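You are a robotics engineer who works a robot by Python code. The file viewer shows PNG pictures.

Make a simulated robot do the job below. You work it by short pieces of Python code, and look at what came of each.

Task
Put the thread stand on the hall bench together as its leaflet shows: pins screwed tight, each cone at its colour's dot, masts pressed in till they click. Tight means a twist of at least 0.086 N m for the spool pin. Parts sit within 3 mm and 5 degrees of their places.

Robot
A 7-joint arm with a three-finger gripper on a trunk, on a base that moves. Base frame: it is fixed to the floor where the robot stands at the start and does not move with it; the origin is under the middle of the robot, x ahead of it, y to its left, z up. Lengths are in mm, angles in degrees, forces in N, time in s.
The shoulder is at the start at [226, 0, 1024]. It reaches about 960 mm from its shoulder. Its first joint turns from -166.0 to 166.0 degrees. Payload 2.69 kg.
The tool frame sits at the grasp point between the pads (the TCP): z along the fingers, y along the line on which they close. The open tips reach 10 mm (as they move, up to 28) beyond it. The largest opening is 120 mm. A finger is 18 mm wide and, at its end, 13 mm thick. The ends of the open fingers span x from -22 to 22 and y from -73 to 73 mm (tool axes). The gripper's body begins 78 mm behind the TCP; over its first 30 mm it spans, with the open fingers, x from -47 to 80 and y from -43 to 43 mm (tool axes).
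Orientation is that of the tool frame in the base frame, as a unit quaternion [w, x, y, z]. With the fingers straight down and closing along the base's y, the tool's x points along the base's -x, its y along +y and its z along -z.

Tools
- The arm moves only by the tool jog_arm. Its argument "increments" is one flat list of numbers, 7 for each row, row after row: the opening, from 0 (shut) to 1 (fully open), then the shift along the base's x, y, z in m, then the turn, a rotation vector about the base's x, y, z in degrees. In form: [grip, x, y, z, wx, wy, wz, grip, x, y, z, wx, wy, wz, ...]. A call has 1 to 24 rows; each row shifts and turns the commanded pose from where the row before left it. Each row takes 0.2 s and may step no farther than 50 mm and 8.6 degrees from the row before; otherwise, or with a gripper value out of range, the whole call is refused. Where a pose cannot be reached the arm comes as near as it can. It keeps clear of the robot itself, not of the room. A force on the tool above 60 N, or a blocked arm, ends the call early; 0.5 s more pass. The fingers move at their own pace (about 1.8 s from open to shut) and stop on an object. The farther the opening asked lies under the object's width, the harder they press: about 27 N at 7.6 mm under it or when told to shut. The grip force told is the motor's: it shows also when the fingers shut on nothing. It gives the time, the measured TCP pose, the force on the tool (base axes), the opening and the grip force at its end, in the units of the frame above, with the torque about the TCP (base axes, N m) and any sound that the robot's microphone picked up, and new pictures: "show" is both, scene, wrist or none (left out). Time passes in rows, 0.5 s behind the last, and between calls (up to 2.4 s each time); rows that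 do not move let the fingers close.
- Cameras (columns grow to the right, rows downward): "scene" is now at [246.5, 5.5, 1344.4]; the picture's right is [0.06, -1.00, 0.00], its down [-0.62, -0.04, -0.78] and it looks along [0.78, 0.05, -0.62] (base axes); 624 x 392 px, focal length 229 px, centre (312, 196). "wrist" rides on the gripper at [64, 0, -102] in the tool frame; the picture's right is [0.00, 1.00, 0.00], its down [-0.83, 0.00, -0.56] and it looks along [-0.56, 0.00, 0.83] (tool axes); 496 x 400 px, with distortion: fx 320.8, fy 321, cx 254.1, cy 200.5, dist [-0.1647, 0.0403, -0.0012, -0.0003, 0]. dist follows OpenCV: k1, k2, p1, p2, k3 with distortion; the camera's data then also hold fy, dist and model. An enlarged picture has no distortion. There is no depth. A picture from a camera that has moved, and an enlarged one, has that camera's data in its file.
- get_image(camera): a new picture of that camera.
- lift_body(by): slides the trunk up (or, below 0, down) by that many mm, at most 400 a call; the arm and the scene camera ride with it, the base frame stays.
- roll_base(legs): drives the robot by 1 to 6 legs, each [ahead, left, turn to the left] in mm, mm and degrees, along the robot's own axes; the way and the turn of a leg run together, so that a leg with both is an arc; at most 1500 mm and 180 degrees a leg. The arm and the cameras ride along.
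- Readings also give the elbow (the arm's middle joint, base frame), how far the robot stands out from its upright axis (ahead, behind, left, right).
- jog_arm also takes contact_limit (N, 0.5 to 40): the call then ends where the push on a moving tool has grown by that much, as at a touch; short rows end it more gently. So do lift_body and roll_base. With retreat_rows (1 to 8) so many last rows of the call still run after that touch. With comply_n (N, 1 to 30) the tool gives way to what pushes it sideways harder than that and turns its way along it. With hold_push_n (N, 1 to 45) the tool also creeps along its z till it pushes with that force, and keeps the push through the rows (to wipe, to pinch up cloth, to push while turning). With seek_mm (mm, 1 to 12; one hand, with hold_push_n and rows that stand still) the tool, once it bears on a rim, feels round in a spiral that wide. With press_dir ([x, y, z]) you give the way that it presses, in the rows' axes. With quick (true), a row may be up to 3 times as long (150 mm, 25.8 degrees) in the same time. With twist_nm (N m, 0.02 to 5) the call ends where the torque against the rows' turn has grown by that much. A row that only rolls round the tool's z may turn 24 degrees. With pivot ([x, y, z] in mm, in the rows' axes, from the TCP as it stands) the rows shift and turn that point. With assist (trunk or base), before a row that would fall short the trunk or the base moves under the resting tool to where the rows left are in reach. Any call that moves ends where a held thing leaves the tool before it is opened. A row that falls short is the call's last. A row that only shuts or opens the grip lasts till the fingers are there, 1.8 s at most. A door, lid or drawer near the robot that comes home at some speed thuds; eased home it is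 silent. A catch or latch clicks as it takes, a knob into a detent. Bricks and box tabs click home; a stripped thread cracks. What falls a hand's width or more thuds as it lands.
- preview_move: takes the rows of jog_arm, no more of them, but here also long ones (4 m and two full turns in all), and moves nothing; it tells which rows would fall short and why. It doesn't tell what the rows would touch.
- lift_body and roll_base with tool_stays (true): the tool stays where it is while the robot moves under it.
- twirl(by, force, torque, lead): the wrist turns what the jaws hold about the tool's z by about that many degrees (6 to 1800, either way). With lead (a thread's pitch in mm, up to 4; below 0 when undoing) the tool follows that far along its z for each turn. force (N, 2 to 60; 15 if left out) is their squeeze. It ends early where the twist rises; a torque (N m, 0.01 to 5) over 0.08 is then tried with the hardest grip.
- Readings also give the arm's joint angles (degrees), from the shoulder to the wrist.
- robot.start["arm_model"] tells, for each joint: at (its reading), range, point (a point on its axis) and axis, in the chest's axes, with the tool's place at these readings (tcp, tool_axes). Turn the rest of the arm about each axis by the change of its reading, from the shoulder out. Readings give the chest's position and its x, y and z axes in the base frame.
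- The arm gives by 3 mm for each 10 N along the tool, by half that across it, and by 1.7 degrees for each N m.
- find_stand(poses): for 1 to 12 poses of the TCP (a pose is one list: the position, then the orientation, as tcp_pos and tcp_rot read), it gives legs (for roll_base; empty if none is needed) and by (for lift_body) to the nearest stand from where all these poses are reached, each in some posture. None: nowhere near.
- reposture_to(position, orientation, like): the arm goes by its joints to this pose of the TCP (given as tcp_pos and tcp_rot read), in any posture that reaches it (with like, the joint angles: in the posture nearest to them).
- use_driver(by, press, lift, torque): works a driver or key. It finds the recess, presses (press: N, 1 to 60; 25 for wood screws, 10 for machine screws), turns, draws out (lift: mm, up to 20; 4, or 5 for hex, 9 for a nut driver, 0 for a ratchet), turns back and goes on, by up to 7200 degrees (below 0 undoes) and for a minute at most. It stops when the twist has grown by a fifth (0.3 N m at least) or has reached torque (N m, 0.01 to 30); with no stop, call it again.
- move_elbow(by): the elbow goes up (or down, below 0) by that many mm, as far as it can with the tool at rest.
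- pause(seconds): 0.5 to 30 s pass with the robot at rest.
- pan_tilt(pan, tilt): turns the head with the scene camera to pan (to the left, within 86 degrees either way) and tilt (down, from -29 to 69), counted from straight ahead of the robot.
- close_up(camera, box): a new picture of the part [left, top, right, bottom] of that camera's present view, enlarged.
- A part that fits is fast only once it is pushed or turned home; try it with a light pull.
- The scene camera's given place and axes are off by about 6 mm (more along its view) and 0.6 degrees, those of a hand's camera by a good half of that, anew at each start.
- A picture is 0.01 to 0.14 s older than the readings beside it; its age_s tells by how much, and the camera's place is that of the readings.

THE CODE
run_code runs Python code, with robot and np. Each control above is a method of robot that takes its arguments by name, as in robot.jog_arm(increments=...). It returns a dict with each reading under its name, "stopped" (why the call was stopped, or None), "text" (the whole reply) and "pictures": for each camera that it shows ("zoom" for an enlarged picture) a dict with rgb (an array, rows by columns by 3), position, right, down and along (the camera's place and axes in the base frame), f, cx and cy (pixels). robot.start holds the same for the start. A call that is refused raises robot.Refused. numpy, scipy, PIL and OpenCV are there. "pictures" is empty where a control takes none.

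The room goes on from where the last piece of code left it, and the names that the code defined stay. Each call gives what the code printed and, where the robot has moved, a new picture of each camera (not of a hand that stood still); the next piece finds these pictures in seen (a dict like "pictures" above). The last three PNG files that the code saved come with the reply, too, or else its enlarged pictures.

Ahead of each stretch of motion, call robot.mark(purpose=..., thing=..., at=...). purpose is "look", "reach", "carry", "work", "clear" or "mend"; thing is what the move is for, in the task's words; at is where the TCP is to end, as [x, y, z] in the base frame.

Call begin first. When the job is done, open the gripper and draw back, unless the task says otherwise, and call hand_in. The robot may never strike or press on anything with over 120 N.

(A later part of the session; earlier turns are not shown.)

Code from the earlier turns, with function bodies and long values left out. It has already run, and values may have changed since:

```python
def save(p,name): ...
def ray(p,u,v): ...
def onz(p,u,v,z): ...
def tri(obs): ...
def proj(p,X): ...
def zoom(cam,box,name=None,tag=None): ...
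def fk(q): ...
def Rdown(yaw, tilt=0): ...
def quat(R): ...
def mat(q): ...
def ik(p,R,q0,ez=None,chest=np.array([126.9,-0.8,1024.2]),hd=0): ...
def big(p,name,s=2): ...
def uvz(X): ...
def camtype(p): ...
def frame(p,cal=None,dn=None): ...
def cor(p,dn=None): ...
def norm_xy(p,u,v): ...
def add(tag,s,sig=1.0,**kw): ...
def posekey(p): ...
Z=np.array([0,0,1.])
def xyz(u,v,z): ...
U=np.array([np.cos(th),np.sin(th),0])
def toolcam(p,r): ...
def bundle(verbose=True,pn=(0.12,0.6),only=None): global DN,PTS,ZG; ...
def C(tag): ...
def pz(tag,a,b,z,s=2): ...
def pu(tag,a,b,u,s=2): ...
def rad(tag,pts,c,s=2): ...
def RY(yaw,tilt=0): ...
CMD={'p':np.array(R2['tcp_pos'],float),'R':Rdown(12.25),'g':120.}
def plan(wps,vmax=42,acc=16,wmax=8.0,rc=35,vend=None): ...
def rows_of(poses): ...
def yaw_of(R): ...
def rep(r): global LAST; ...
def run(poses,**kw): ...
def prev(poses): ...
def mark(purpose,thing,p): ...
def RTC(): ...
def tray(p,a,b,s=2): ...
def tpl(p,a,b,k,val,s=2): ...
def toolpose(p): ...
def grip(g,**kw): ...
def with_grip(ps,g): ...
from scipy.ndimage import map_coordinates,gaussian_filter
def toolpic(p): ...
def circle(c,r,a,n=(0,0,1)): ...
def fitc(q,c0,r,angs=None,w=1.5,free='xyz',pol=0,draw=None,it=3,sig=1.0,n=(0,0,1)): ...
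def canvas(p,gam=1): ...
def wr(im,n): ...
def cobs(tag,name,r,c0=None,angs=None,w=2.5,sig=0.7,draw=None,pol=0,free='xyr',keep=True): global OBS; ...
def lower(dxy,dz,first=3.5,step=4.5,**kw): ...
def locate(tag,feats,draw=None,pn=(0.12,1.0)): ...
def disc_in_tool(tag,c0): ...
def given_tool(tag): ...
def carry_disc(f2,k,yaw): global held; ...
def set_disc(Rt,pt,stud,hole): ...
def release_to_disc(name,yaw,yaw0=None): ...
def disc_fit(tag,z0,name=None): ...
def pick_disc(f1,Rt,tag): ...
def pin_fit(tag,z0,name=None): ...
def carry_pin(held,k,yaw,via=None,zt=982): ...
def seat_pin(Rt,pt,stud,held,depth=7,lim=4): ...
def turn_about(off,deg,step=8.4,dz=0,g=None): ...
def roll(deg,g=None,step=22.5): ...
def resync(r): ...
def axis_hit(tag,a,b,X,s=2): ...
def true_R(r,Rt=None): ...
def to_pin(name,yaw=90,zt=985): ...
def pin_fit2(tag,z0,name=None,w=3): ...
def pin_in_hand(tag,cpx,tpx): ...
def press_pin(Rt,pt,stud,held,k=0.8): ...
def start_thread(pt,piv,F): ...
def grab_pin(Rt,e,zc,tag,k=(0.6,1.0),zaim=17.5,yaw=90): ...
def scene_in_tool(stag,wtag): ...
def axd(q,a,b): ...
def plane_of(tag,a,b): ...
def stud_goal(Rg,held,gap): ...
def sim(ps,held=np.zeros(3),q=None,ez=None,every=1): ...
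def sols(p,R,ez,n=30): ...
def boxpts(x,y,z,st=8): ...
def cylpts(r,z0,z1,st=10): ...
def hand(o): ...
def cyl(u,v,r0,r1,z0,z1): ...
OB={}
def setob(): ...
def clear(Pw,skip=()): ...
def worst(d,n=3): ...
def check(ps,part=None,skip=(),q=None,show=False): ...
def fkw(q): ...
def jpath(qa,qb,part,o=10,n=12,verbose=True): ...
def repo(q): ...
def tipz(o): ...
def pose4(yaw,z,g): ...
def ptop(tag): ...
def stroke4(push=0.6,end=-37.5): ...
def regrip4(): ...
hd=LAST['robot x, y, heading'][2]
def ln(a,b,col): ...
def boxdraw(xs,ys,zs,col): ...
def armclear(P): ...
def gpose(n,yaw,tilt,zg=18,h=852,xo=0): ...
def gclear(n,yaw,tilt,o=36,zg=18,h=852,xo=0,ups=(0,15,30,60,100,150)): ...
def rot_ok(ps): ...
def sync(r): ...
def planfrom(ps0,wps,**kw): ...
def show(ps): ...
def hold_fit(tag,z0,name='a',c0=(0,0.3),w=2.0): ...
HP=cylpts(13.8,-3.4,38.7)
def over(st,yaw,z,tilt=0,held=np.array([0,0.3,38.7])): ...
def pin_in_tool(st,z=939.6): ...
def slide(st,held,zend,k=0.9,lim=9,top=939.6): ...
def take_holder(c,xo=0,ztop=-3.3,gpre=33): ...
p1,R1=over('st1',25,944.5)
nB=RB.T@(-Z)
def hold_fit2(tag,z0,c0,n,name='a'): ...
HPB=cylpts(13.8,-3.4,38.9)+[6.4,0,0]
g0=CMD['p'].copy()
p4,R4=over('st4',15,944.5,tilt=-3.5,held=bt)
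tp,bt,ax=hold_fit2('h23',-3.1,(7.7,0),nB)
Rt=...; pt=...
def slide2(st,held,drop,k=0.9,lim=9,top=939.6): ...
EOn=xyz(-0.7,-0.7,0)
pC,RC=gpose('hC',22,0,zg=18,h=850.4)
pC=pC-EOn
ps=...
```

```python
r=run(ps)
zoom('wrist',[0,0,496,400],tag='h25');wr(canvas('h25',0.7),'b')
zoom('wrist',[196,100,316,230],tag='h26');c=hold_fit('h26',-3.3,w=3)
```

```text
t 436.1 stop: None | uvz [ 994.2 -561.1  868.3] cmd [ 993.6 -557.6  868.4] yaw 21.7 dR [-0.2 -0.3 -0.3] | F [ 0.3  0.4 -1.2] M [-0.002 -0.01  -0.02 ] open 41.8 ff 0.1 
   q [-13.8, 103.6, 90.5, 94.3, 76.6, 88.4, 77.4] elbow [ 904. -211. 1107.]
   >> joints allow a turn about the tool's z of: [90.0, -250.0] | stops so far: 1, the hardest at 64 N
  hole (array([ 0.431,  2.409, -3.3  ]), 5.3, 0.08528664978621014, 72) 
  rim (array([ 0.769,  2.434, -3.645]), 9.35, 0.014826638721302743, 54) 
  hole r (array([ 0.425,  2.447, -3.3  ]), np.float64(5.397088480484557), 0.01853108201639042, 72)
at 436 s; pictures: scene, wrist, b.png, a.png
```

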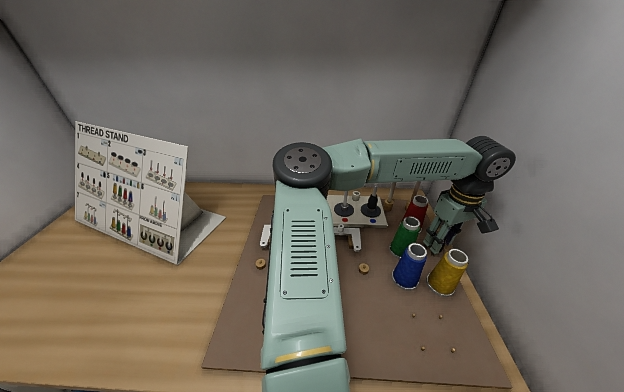

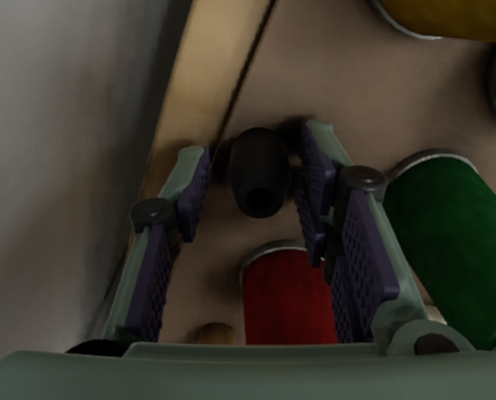

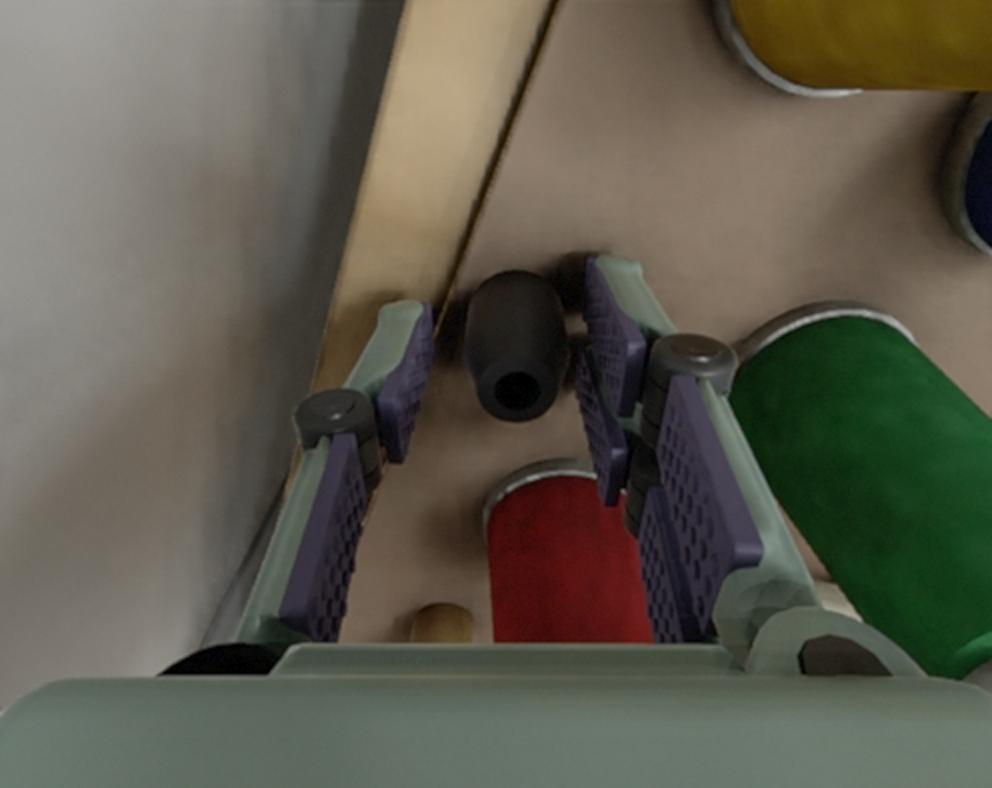

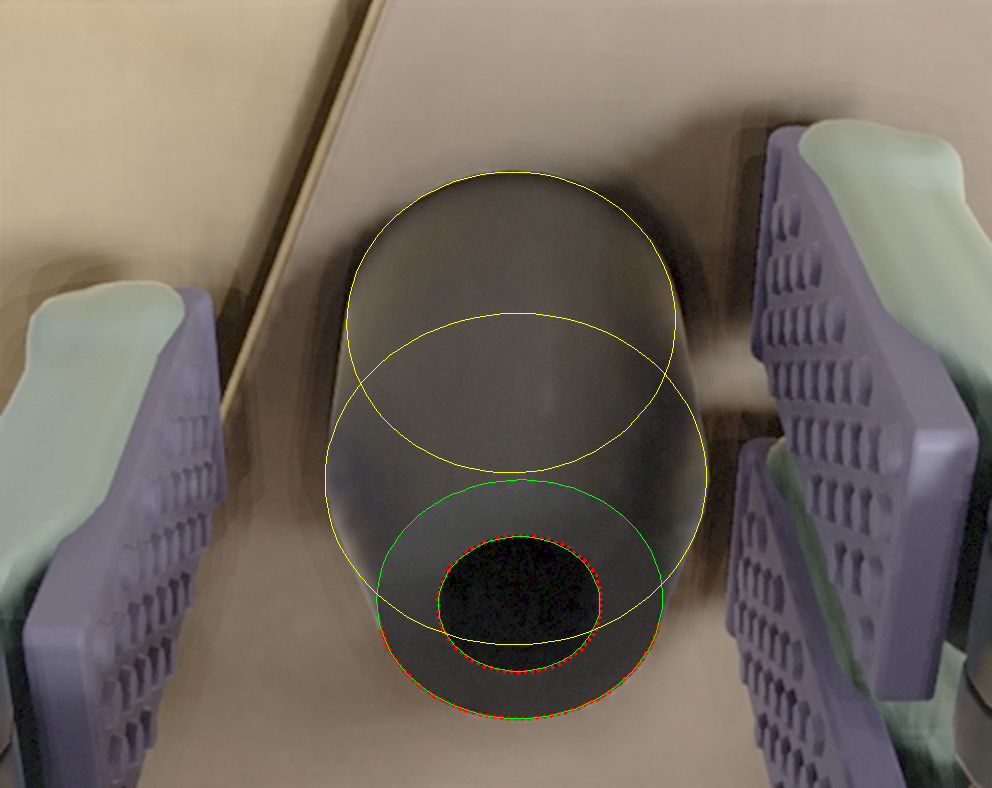

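```python
g0=CMD['p']+CMD['R']@np.array([0.8,2.1,0])
r=run([(g0,CMD['R'],33),(g0,CMD['R'],33),(g0,CMD['R'],20)])
assert 25<r['opening']<29
EOn=xyz(-0.8,-1.2,0)
p3,R3=over('st3',22,944.5)
ps=plan([(g0*[1,1,0]+Z*1003,None,None),(xyz(1055,-435,1000),None,None),(p3+Z*10,R3,None),(p3,R3,None)],vmax=42,acc=14,rc=[25,40,9]);show(ps)
check(ps,HP,skip=('hC','mat','bench'))
mark('carry','black holder',p3-Z*81)
r=run(ps);del OB['hC']
zoom('wrist',[0,0,496,260],tag='h27');wr(canvas('h27',0.7),'b')
zoom('wrist',[196,100,316,230],tag='h28');tp,bt,ax=hold_fit2('h28',-3.6,(0,0.3),(0,0,1))
```

```text
t 437.5 stop: None | uvz [ 991.6 -557.8  870.3] cmd [ 992.1 -555.9  868.4] yaw 21.7 dR [-0.2 -0.3 -0.3] | F [-0.4  0.6 -0.9] M [-0.047  0.021  0.02 ] open 26.7 ff 21.4 
   q [-14.2, 103.8, 90.4, 94.9, 76.5, 88.4, 77.3] elbow [ 902. -208. 1109.]
   >> mean force: [0.2, 0.09, 0.15] | joints allow a turn about the tool's z of: [90.0, -250.0] | stops so far: 1, the hardest at 64 N
[992, -556, 876] y22 g20; [992, -556, 898] y22 g20; [992, -556, 933] y22 g20; [992, -556, 974] y22 g20; [998, -544, 1001] y22 g20; [1017, -509, 1002] y22 g20; [1036, -472, 1001] y22 g20; [1055, -436, 1000] y22 g20; [1073, -399, 998] y22 g20; [1092, -362, 996] y22 g20; [1108, -331, 994] y22 g20; [1117, -315, 991] y22 g20; [1117, -314, 983] y22 g20;
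  hand st3:17 st4:29 cR:30 cG:33 | part st3:9 st4:26 cR:27 | arm wall:42 mR:124 | elbow min 1108 err 0.0 q [-36. 108.  81.  79.  74. 102. 112.]
t 440.5 stop: None | uvz [1115.1 -315.3  982.7] cmd [1117.1 -314.1  983.2] yaw 21.7 dR [-0.  -0.3 -0.3] | F [0.3 0.1 0.5] M [-0.015  0.024  0.01 ] open 26.7 ff 20.8 
   q [-36.3, 107.2, 80.3, 79.4, 74.6, 102.1, 111.5] elbow [ 851.  -83. 1132.]
   >> joints allow a turn about the tool's z of: [60.0, -290.0] | stops so far: 1, the hardest at 64 N
  top (array([ 0.629,  0.446, -3.6  ]), 5.37, 0.045884898891722425, 72) 
  rim (array([ 0.363,  0.442, -2.981]), 9.29, 0.015405669146504763, 54) 
  bottom (array([ 0.326,  0.512, 38.4  ]), 13.8, 0.04212672435088827, 44) lean [-0.41  0.09]
at 441 s; pictures: scene, wrist, b.png, a.png
```

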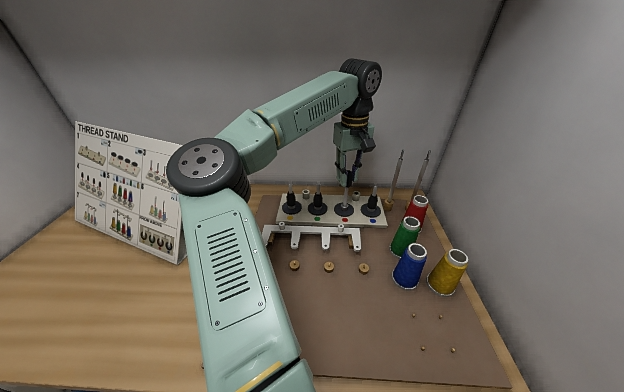

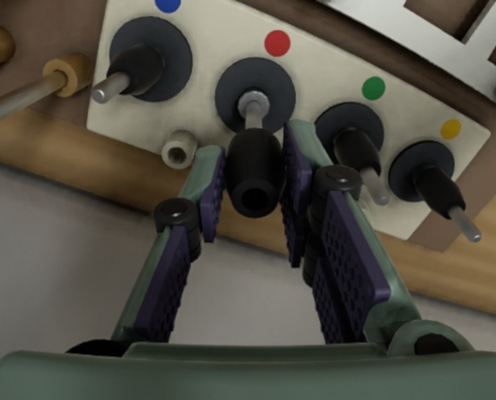

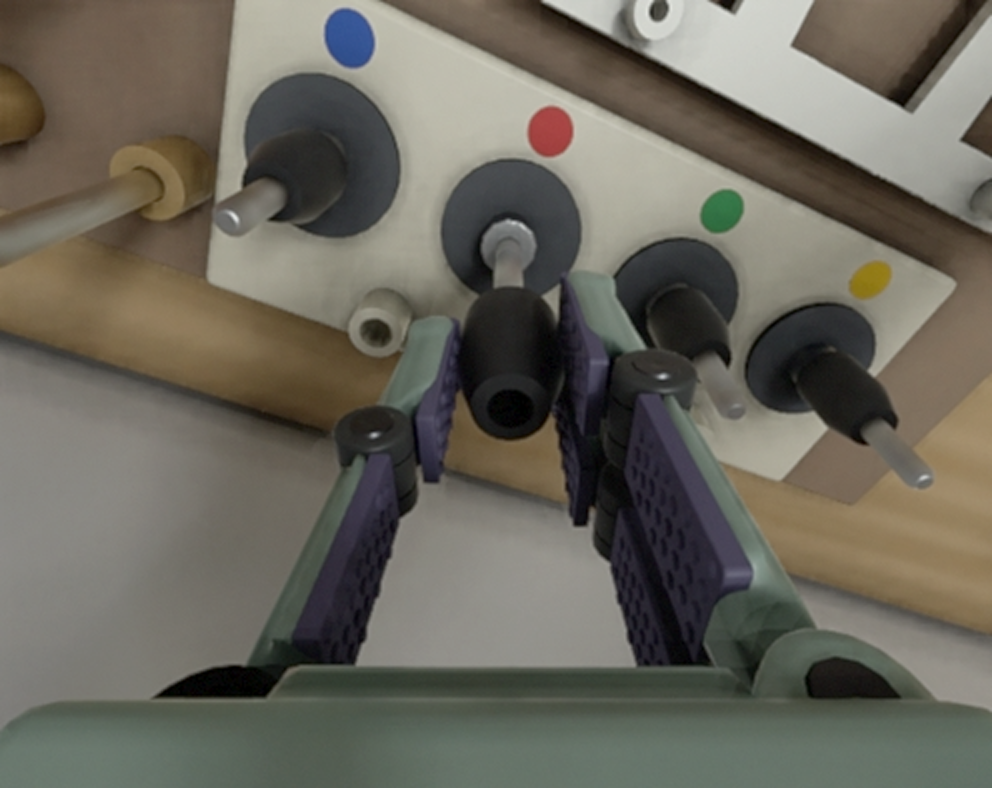

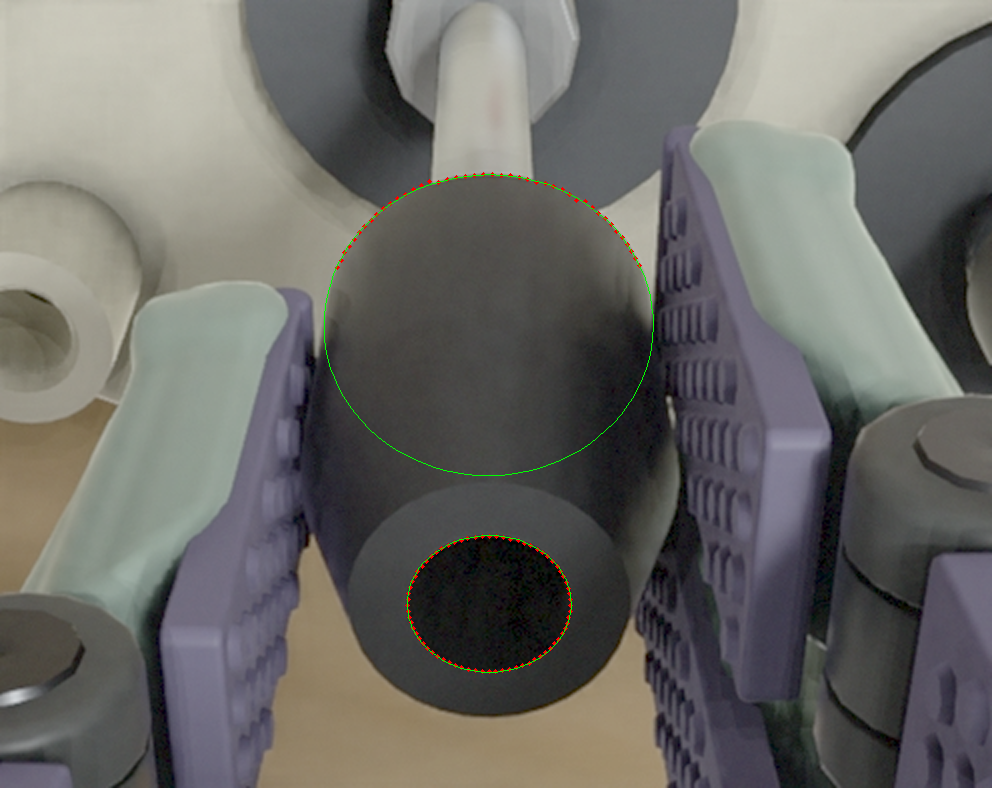

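```python
Rt,pt=locate('h27',[('dotB',9.2,None),('dotR',9.2,None),('dotG',9.2,None),('dotY',9.2,None),('sockR',7.1,None)])
r=slide2('st3',np.array([0.2,0.5,38.8]),75.8)
zoom('wrist',[100,20,420,278],tag='h29');wr(canvas('h29',0.6),'a')
p=zoom('scene',[68,115,200,270],tag='s10');wr(canvas('s10',0.9),'b')
p=zoom('scene',[375,180,490,305],tag='s11');wr(canvas('s11',0.8),'c')
```

```text
locate dn [ 0.01  0.1   0.03  0.63 -0.22 -0.99] res [ 0.03  0.02 -0.04 -0.1  -0.03 -0.    0.03  0.04  0.02  0.03] r [(9.02, 0.11), (8.93, 0.14), (8.88, 0.18), (8.49, 0.18), (6.73, 0.14)]
  tool [1115.78 -315.19  983.21] -cmd [-1.33 -1.08  0.01] yaw 22.02 [ 0.05 -0.2   0.02]
corr [ 0.59 -0.21 -0.  ] gap 4.8
t 444.5 stop: None | uvz [1116.8 -316.9  905.6] cmd [1117.7 -314.3  902.6] yaw 21.7 dR [-0.2 -0.3 -0.3] | F [-0.4  0.3  0.3] M [0.024 0.015 0.01 ] open 26.7 ff 20.9 
   q [-37.8, 101.4, 84.8, 84.9, 79.1, 95.9, 109.5] elbow [ 851.  -71. 1094.]
   >> joints allow a turn about the tool's z of: [60.0, -290.0] | stops so far: 1, the hardest at 64 N
at 444 s; pictures: scene, wrist, a.png, b.png, c.png
```

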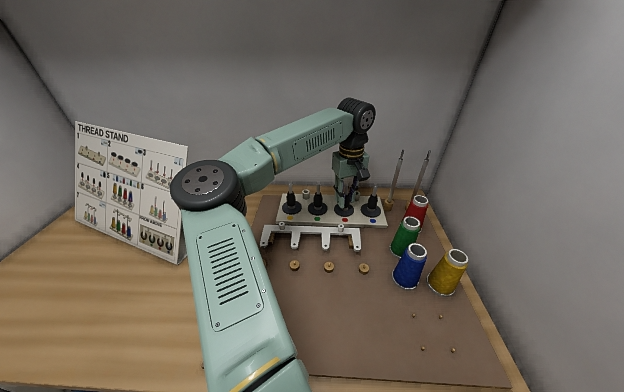

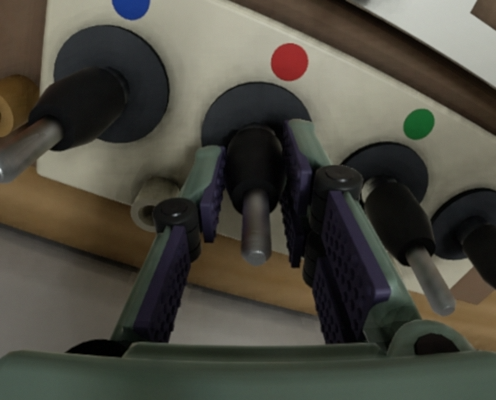

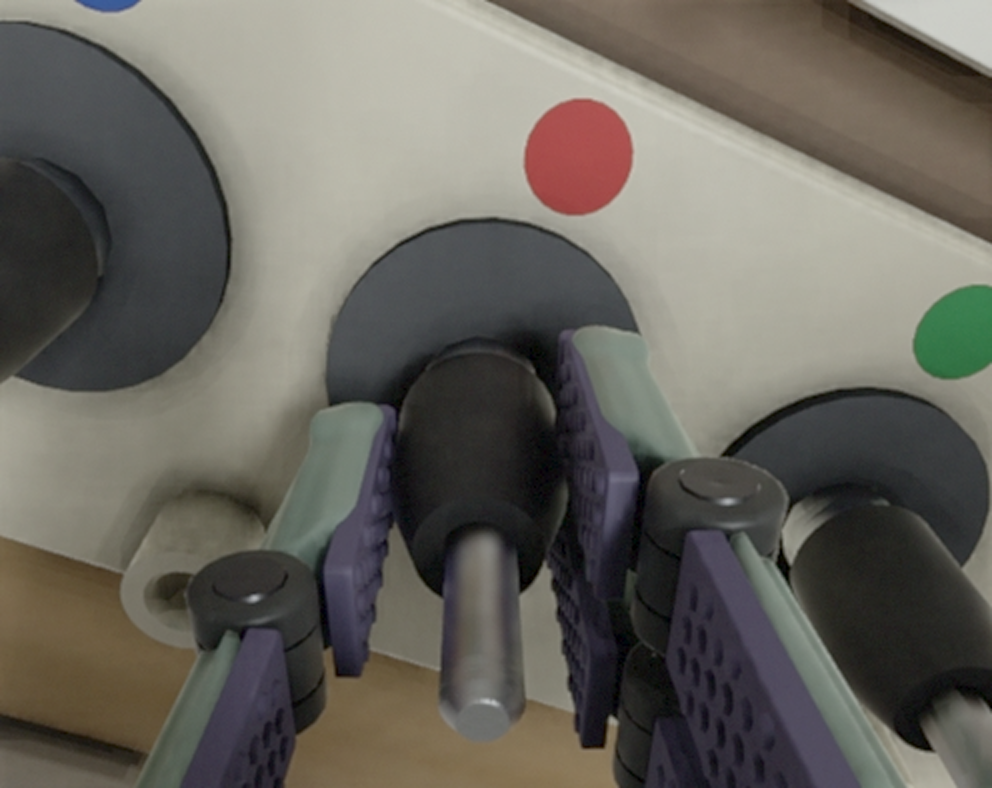

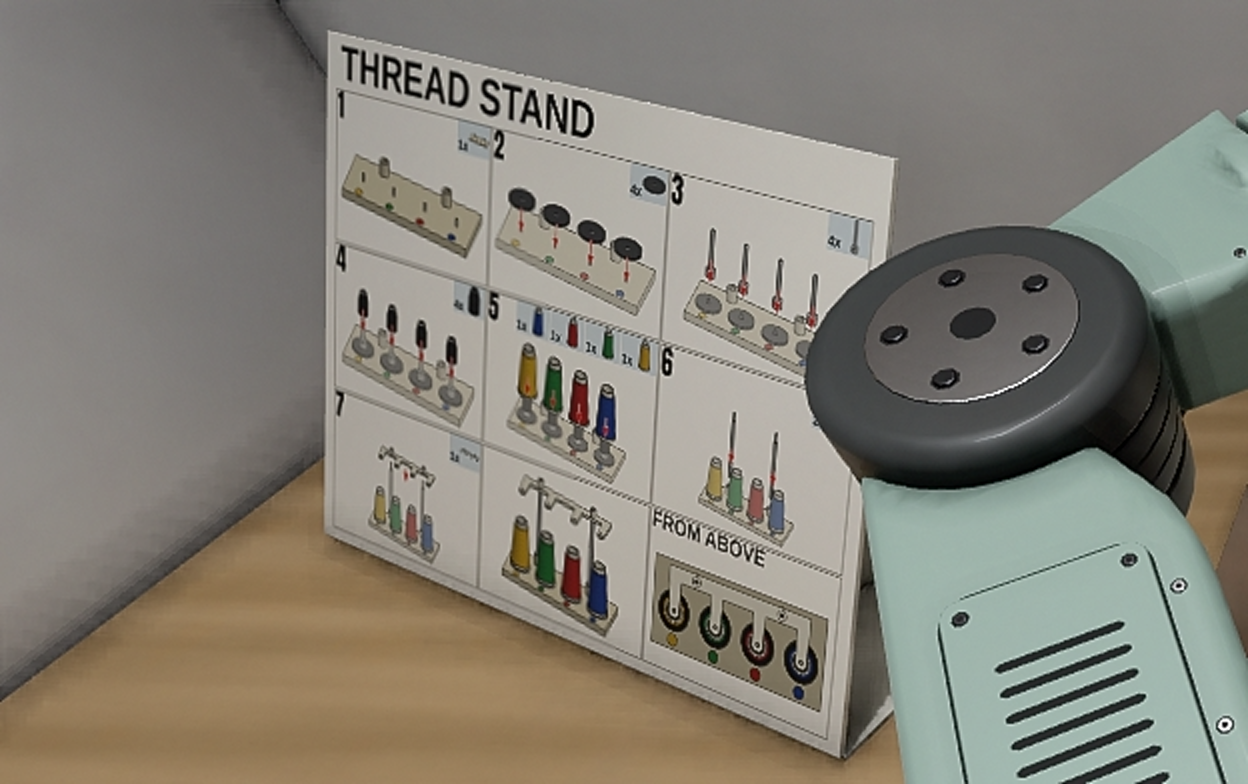

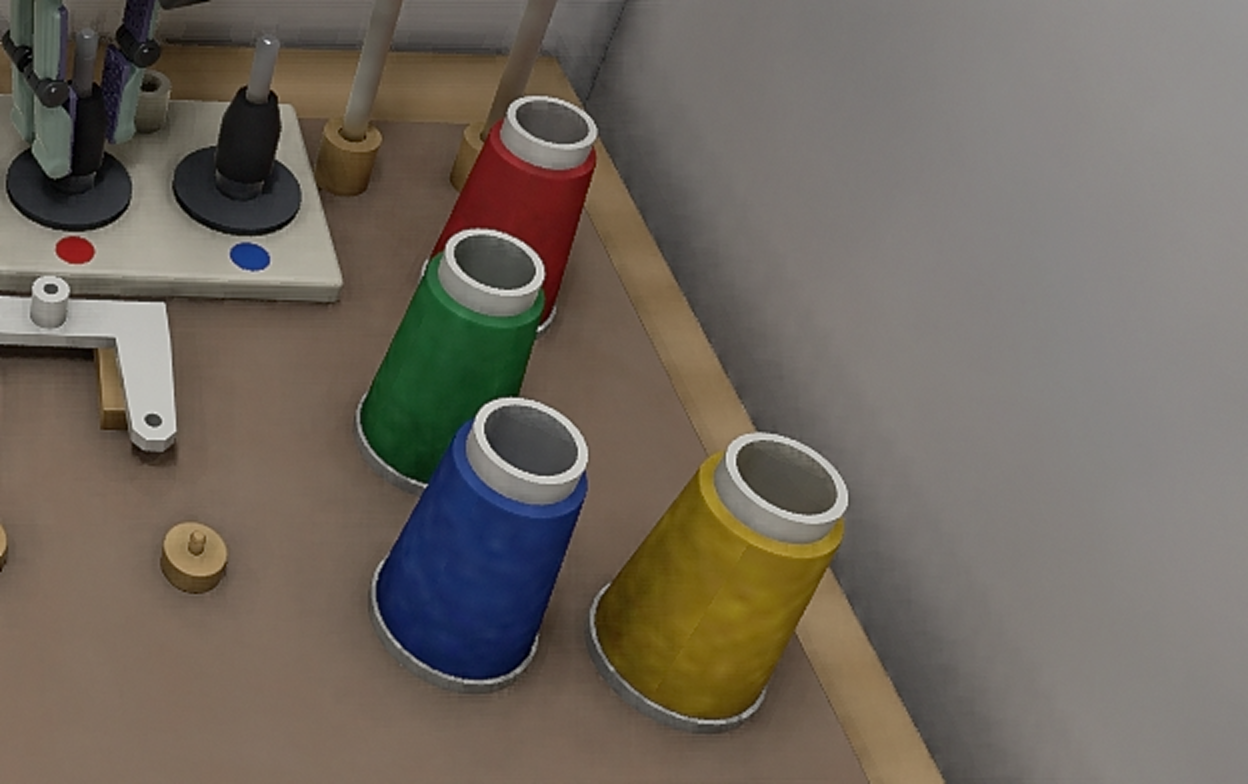

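```python
im=canvas('s11',0.8)
for n in ('cY','cB','cG','cR'):
    c=cobs('s11',n,17,draw=im,keep=False,angs=np.r_[-100:100:4],free='xyr');c2=cobs('s11',n,14.5,draw=im,keep=False,w=1.2)
c=PTS['cY']
for a,b in((716,478),(700,468),(650,530),(597,597),(590,625),(843,530),(768,690)): print((a,b),axis_hit('s11',a,b,c))
f=fitc(C('s11'),c-Z*11,17.2,np.r_[130:210:3],w=2.5,free='z',draw=im);print('tube foot',uvz(f[0]),f[1:])
f=fitc(C('s11'),c*[1,1,0]+Z*829,29,np.r_[110:200:3],w=2.0,free='r',draw=im);print('base',uvz(f[0]),f[1:])
wr(im,'a')
im=canvas('h3',0.8);cobs('h3','cG',17,angs=np.r_[30:140:3],draw=im,keep=False,w=1.2);cobs('h3','cG',14.5,angs=np.r_[30:140:3],draw=im,keep=False,w=1.2);wr(im,'b')
qn=np.array(LAST['joint angles']);ch=np.array(LAST['chest position'])
for v in (-151,-233,-315,-397):
    for z in (1075,1085):
        q,e,P=ik(xyz(1116,v,z),RY(20),qn,chest=ch,hd=hd);print(v,z,q.round(0),round(e,1),uvz(P[3]).round(0))
for n in ('cY','cB','cG','cR'):
    for z in (956,1075):
        q,e,P=ik(PTS[n]*[1,1,0]+Z*z,RY(20),qn,chest=ch,hd=hd);print(n,z,q.round(0),round(e,1),uvz(P[3]).round(0))
```

```text
s11 cY [ 884.42 -526.    937.67] r 17.98 err 0.09 n 44
   s11 cY [ 884.65 -526.06  937.67] r 14.50 err 0.16 n 64
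   s11 cB [ 895.68 -447.56  937.68] r 17.88 err 0.10 n 41
   s11 cB [ 895.52 -447.75  937.68] r 14.46 err 0.12 n 62
   s11 cG [ 979.14 -459.65  937.67] r 18.54 err 0.19 n 44
   s11 cG [ 979.68 -459.8   937.67] r 14.38 err 0.11 n 63
   s11 cR [1066.14 -508.37  937.66] r 17.91 err 0.10 n 38
   s11 cR [1065.52 -508.25  937.66] r 14.35 err 0.17 n 56
(716, 478) (array([ 895.028, -513.455,  922.194]), np.float64(16.30484223000407))
(700, 468) (array([ 898.326, -509.189,  922.968]), np.float64(21.691638549164917))
(650, 530) (array([ 900.515, -506.227,  884.296]), np.float64(25.368934907268223))
(597, 597) (array([ 902.923, -502.834,  837.977]), np.float64(29.520305300315695))
(590, 625) (array([ 901.495, -504.863,  821.358]), np.float64(27.04526228082518))
(843, 530) (array([ 869.878, -539.95 ,  930.833]), np.float64(20.260920876677673))
(768, 690) (array([ 863.01 , -545.753,  846.559]), np.float64(29.23720735700452))
tube foot [ 884.394 -525.815  925.879] (17.2, 0.17303050836870426, 27)
base [ 884.394 -525.815  829.   ] (np.float64(29.60208038928306), 0.16419004319562092, 27)
   h3 cG [ 979.64 -458.67  937.67] r 17.44 err 0.02 n 37
   h3 cG [ 979.58 -458.82  937.67] r 14.49 err 0.02 n 37
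-151 1075 [-47. 113.  75.  66.  74. 112. 135.] 0.0 [ 802.  -40. 1168.]
-151 1085 [-47. 114.  75.  64.  74. 113. 135.] 0.0 [ 803.  -44. 1173.]
-233 1075 [-41. 113.  76.  69.  72. 111. 125.] 0.0 [ 824.  -70. 1172.]
-233 1085 [-40. 114.  75.  67.  72. 112. 126.] 0.0 [ 824.  -75. 1176.]
-315 1075 [-32. 114.  77.  68.  71. 110. 117.] 0.0 [ 847. -114. 1176.]
-315 1085 [-32. 115.  77.  66.  71. 111. 118.] 0.0 [ 847. -118. 1180.]
-397 1075 [-22. 115.  79.  64.  72. 110. 112.] 0.0 [ 867. -170. 1178.]
-397 1085 [-21. 116.  79.  62.  71. 111. 113.] 0.0 [ 866. -175. 1182.]
cY 956 [-22. 113.  79. 112.  64.  91.  67.] 0.0 [ 870. -165. 1168.]
cY 1075 [-22. 123.  71. 100.  53. 100.  73.] 0.0 [ 838. -177. 1228.]
cB 956 [-36. 111.  75. 119.  64.  92.  73.] 0.0 [ 843.  -91. 1161.]
cB 1075 [-36. 121.  65. 106.  53. 101.  78.] 0.0 [ 817. -107. 1218.]
cG 956 [-30. 109.  79. 103.  69.  96.  83.] 0.0 [ 865. -120. 1143.]
cG 1075 [-28. 118.  73.  91.  60. 105.  88.] 0.0 [ 845. -142. 1201.]
cR 956 [-16. 107.  84.  80.  74.  99.  93.] 0.0 [ 893. -196. 1128.]
cR 1075 [-12. 116.  80.  67.  69. 109.  99.] 0.0 [ 874. -228. 1184.]
at 444 s; pictures: a.png, b.png
```

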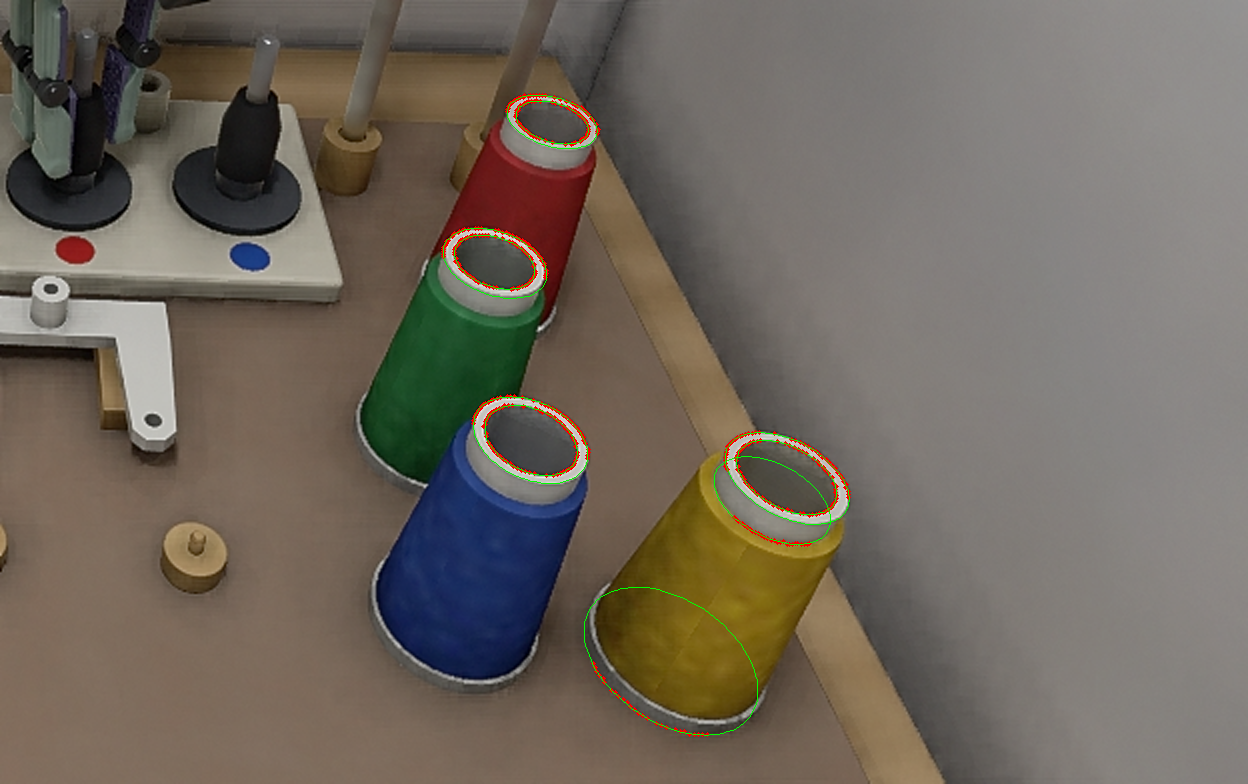

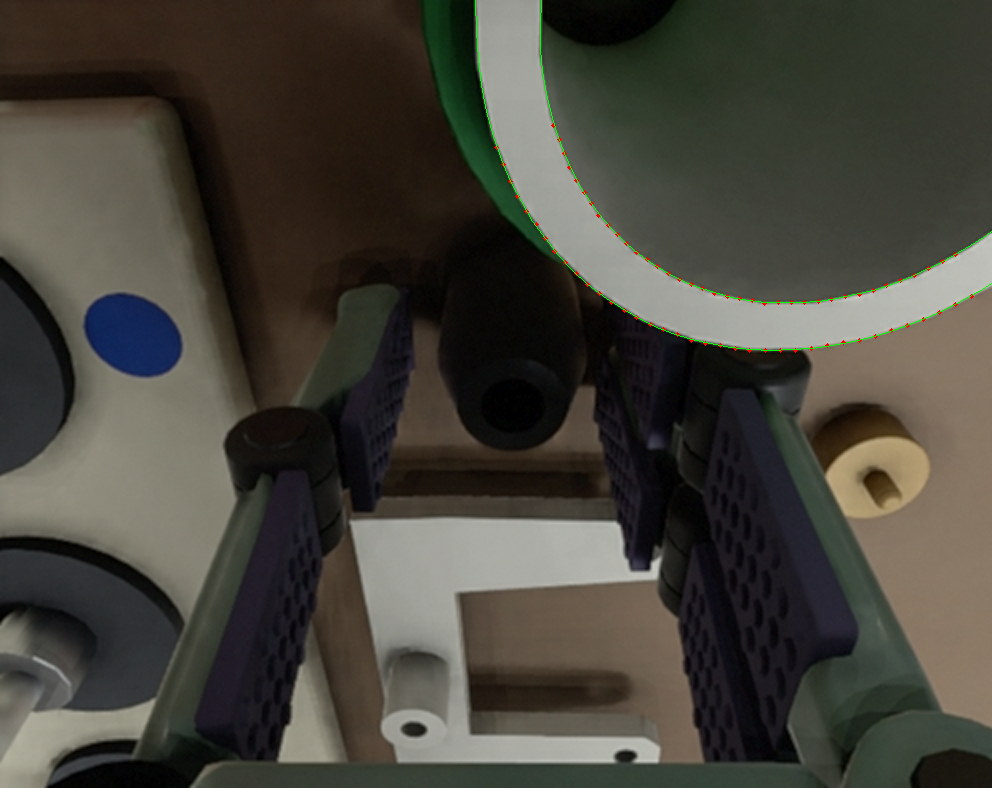

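```python
OB['k3']=cyl(1116.2,-315,14,12,863,905.6)
for n in ('cB','cG','cR','cY'): OB[n]=cyl(*uvz(PTS[n])[:2],30,20.5,827,938)
def cone_pose(n,yaw,E): 
    R=RY(yaw);return PTS[n]*[1,1,0]+Z*956.0-R@np.array([0,0.3,0])-E,R
pY,RYl=cone_pose('cY',22,xyz(0.4,-2.0,0.3))
ps=planfrom(grip(38),[(CMD['p']*[1,1,0]+Z*992,None,None),(xyz(1000,-420,1000),None,48),(pY+Z*36,RYl,48),(pY,RYl,48)],vmax=44,acc=13,rc=[20,40,18]);show(ps)
check(ps,skip=('k3','cY'))
assert min(g for _,_,g in ps)>=38
mark('clear','black holder',CMD['p']+Z*80);mark('reach','yellow cone',pY)
r=run(ps)
def cone_fit(tag,z0,name='a',base=True):
    im=canvas(tag,0.7);q=toolpic(tag)
    t=fitc(q,[0,0.3,z0],14.5,np.r_[-60:60:4,130:230:4],w=1.4,free='xy',it=2) if False else None
    # coarse: brightest ring
    g=np.asarray(q['rgb'],float).min(2);best=None
    for x in np.arange(-5,5.1,0.5):
        for y in np.arange(-5,5.1,0.5):
            px=proj(q,circle([x,y,z0],16,np.arange(0,360,10.),(0,0,1)));v=map_coordinates(g,[px[:,1]-.5,px[:,0]-.5],order=1).mean()
            if best is None or v>best[0]: best=(v,x,y)
    t=fitc(q,[best[1],best[2],z0],14.5,w=1.2,free='xyz',it=4,draw=im)
    o=fitc(q,t[0],17.45,np.r_[120:240:4],w=1.0,free='xy',it=3,draw=im)
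    print('  bore',t,'\n  outer',o)
    b=None
    if base:
        b=fitc(q,t[0]+[0,0,104.3],29.6,np.r_[-55:55:3],w=3.5,free='xy',it=5,draw=im);print('  flange',b,'lean',np.degrees((b[0]-t[0])[:2]/104.3).round(2));b=b[0]
    wr(im,name);return t[0],b
zoom('wrist',[156,20,356,230],tag='c1');t,b=cone_fit('c1',18)
```

```text
[1118, -314, 903] y22 g38; [1118, -314, 910] y22 g38; [1118, -314, 928] y22 g38; [1118, -314, 958] y22 g38; [1111, -320, 990] y22 g38; [1082, -346, 994] y22 g41; [1052, -374, 996] y22 g44; [1021, -401, 998] y22 g46; [990, -429, 999] y22 g48; [959, -457, 997] y22 g48; [928, -484, 995] y22 g48; [899, -511, 993] y22 g48; [885, -524, 981] y22 g48; [884, -524, 963] y22 g48; [884, -524, 956] y22 g48;
  hand cB:12 st3:13 k2:23 sockR:25 | part  | arm wall:74 back:123 | elbow min 1094 err 0.0 q [-23. 113.  79. 112.  64.  91.  65.]
t 448.2 stop: None | uvz [ 882.5 -526.1  957.3] cmd [ 884.1 -524.1  955.7] yaw 21.8 dR [ 0.   0.  -0.2] | F [ 0.1 -0.7 -1.1] M [-0.015  0.024  0.02 ] open 47.6 ff 0.0 
   q [-21.6, 110.3, 76.7, 112.2, 66.3, 93.9, 63.8] elbow [ 877. -168. 1154.]
   >> joints allow a turn about the tool's z of: [110.0, -240.0] | stops so far: 1, the hardest at 64 N
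  bore (array([-1.231, -0.108, 19.672]), 14.5, 0.03501548207960514, 72) 
  outer (array([-1.4  , -0.005, 19.672]), 17.45, 0.03609124065175706, 28)
  flange (array([ -3.312,  -0.119, 123.972]), 29.6, 0.1418136237806138, 37) lean [-1.14 -0.01]
at 448 s; pictures: scene, wrist, a.png
```

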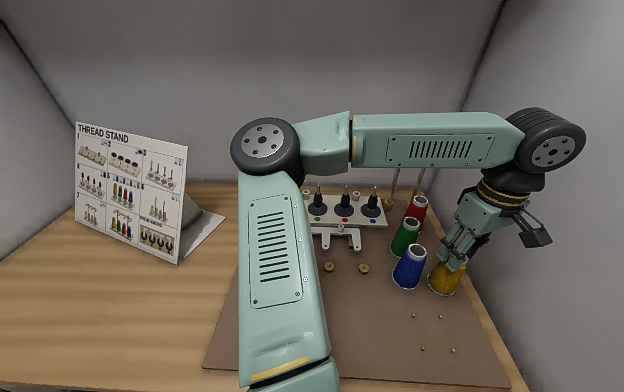

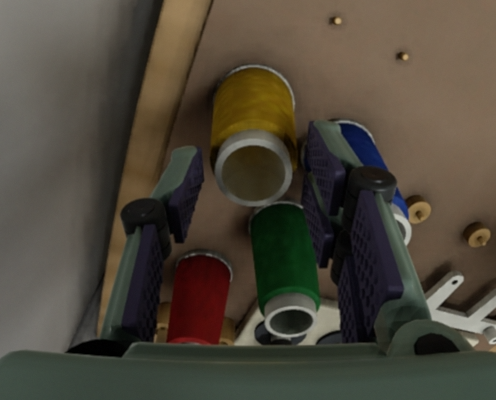

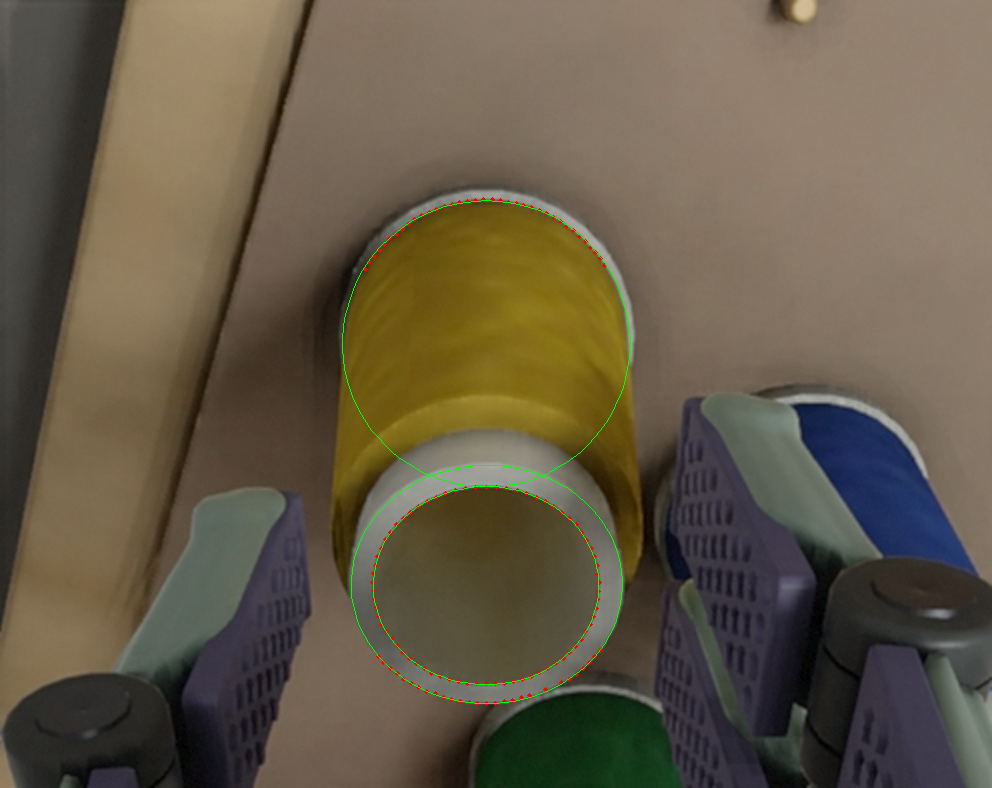

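```python
CP=np.vstack([cylpts(30,120,126.8),cylpts(26,60,120),cylpts(22,18,60)])
def take_cone(t,name):
    g0=CMD['p']+CMD['R']@np.array([t[0],t[1]-0.3,t[2]-18.1])
    mark('reach',name,g0)
    r=run([(g0,CMD['R'],41),(g0,CMD['R'],41),(g0,CMD['R'],26)])
    assert 32<r['opening']<36 and not r['stopped']
    return g0
g0=take_cone(t,'yellow cone')
EOn=xyz(-0.8,-1.2,0.3)
p1,R1=over('st1',22,948,held=np.array([0,0.3,126.8]))
ps=plan([(g0*[1,1,0]+Z*1080,None,None),(p1+Z*6,R1,None),(p1,R1,None)],vmax=42,acc=11,rc=[28,6]);show(ps)
check(ps,CP,skip=('cY','mat','bench'));prev(ps)
```

```text
t 449.1 stop: None | uvz [ 882.6 -526.6  956.5] cmd [ 885.4 -524.   954.1] yaw 21.8 dR [ 0.   0.  -0.2] | F [ 0.7 -0.4  0.3] M [0.012 0.008 0.01 ] open 39.6 ff 25.5 
   q [-21.8, 110.2, 76.8, 112.3, 66.5, 93.9, 64.0] elbow [ 877. -168. 1151.]
   >> mean force: [0.47, -0.22, 0.3] | joints allow a turn about the tool's z of: [110.0, -240.0] | stops so far: 1, the hardest at 64 N
Traceback (most recent call last):
  File "code138", line 8, in <module>
    g0=take_cone(t,'yellow cone')
  File "code138", line 6, in take_cone
    assert 32<r['opening']<36 and not r['stopped']
           ^^^^^^^^^^^^^^^^^^^^^^^^^^^^^^^^^^^^^^^
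AssertionError
at 449 s; pictures: scene, wrist
```

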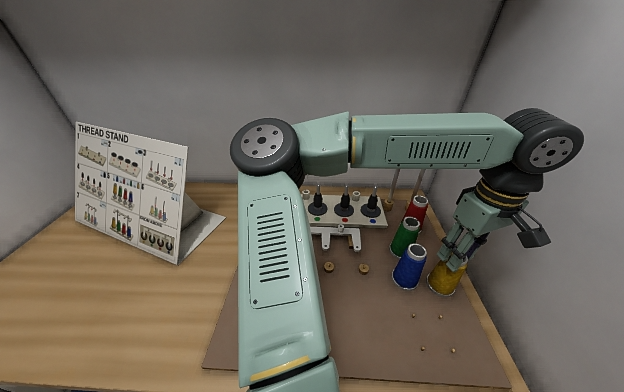

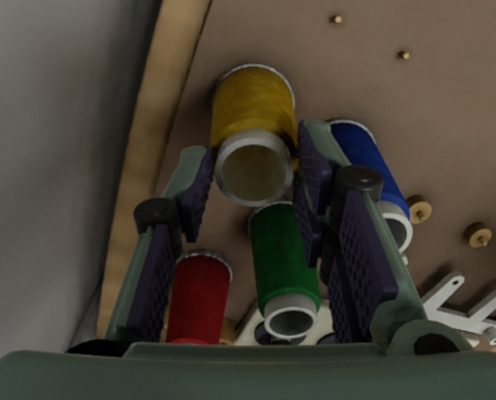

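```python
zoom('wrist',[186,105,326,225],tag='c2');wr(canvas('c2',0.6),'a')
zoom('wrist',[156,20,356,230],tag='c3');t,b=cone_fit('c3',18,name='c')
p=zoom('scene',[425,235,480,285],tag='s12');wr(canvas('s12',0.8),'b')
```

```text
bore (array([-0.238,  0.025, 18.138]), 14.5, 0.04624123886651699, 72) 
  outer (array([-0.387,  0.144, 18.138]), 17.45, 0.029889984382574397, 26)
  flange (array([ -2.416,  -0.323, 122.438]), 29.6, 0.11014862119379032, 37) lean [-1.2  -0.19]
at 449 s; pictures: a.png, c.png, b.png
```

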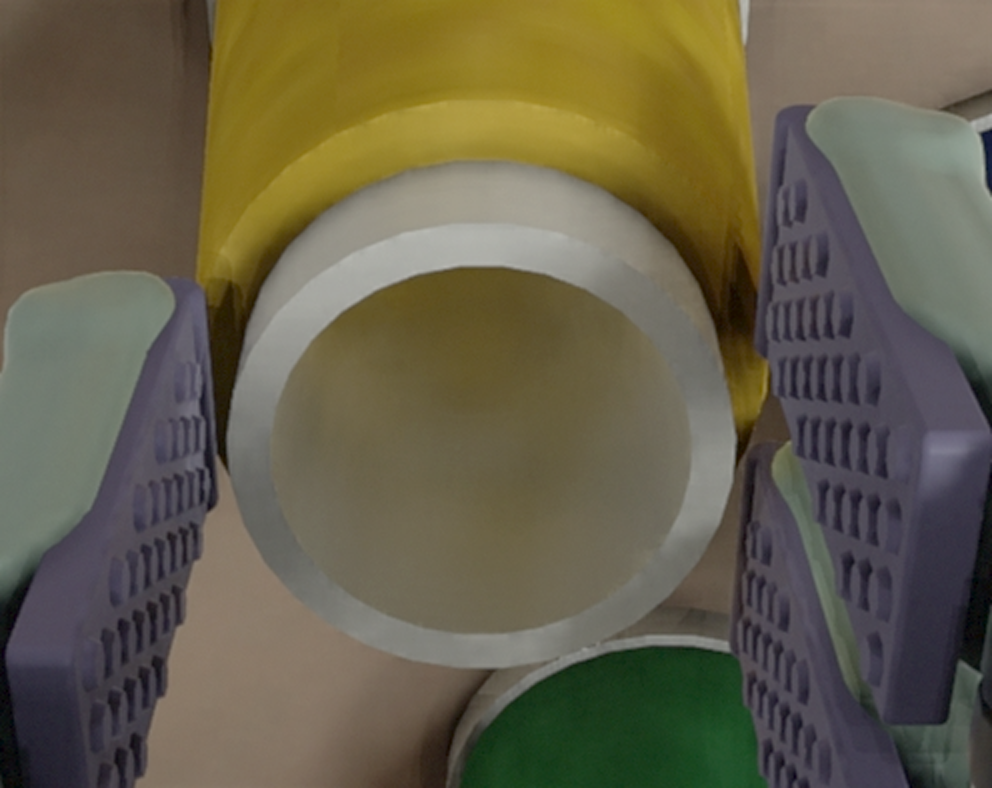

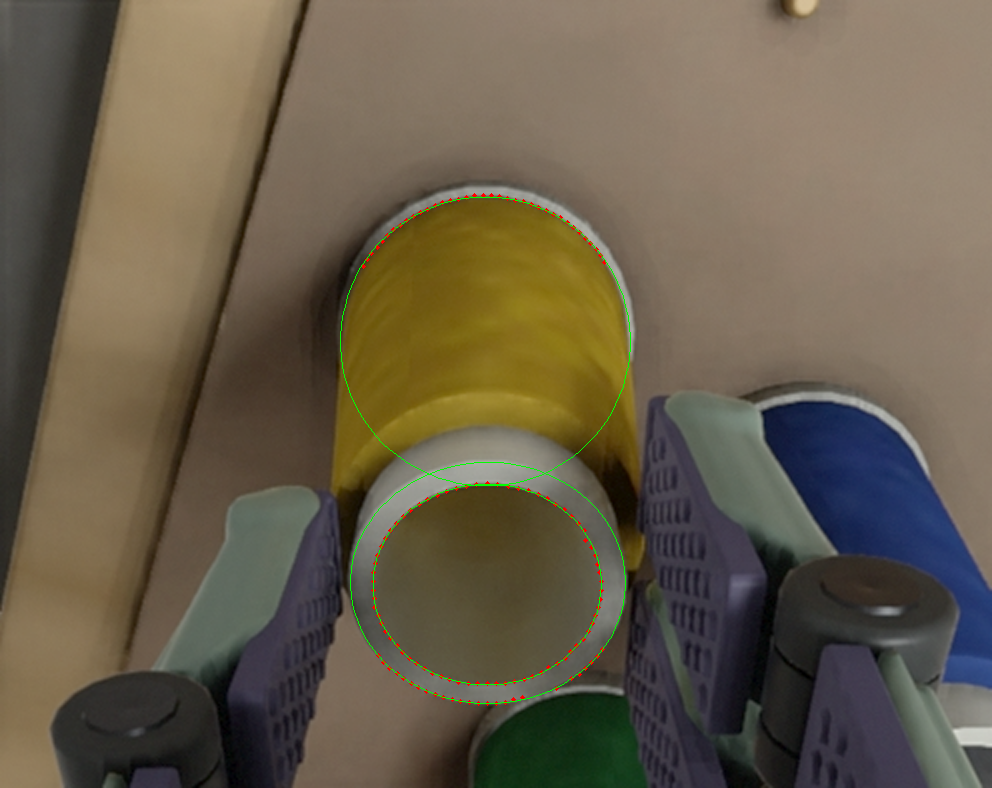

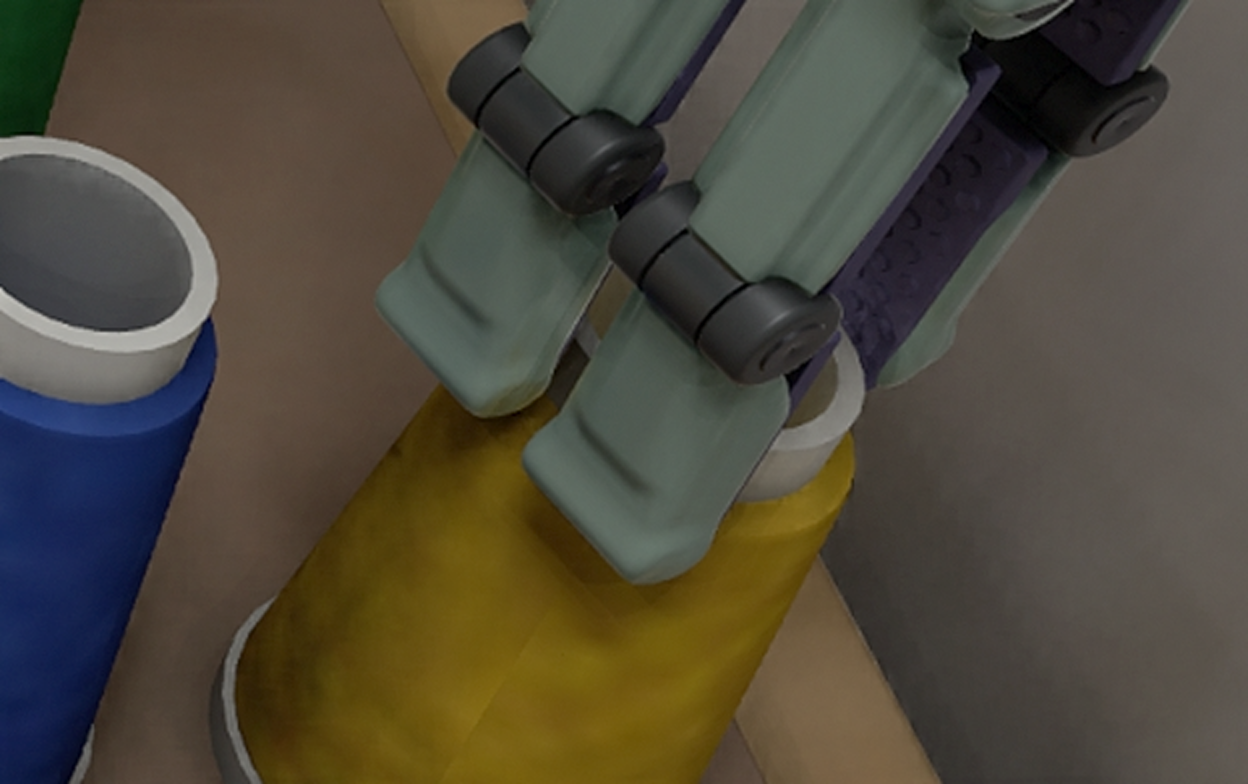

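```python
q=toolpic('c2');im=canvas('c2',0.6)
f=fitc(q,t+[0,0,10],17.45,np.r_[-50:50:3],w=1.2,free='z',draw=im,it=5);print('tube foot',f)
f=fitc(q,t+[0,0,13],21.3,np.r_[-62:62:3],w=1.0,free='zr',draw=im,it=5);print('shoulder',f)
for a,b_ in((766,385),(750,130),(213,60),(198,260)):
    o,d=tray('c2',a,b_);s=((t-o)[:2]@d[:2])/(d[:2]@d[:2]);P=o+s*d;print((a,b_),'z',P[2].round(1),'r',np.linalg.norm((P-t)[:2]).round(2))
print('pad tip corners',tpl('c2',203,284,0,9),tpl('c2',780,110,0,22))
wr(im,'a')
```

```text
tube foot (array([-0.238,  0.025, 29.792]), 17.45, 0.04094984043239691, 34)
shoulder (array([-0.238,  0.025, 30.746]), np.float64(21.37660890600533), 0.030382962362359933, 42)
(766, 385) z 18.2 r 20.21
(750, 130) z 60.4 r 24.13
(213, 60) z 74.6 r 25.94
(198, 260) z 36.1 r 22.4
pad tip corners [  9.    -19.675  27.041] [22.    19.959 26.294]
at 449 s; pictures: a.png
```

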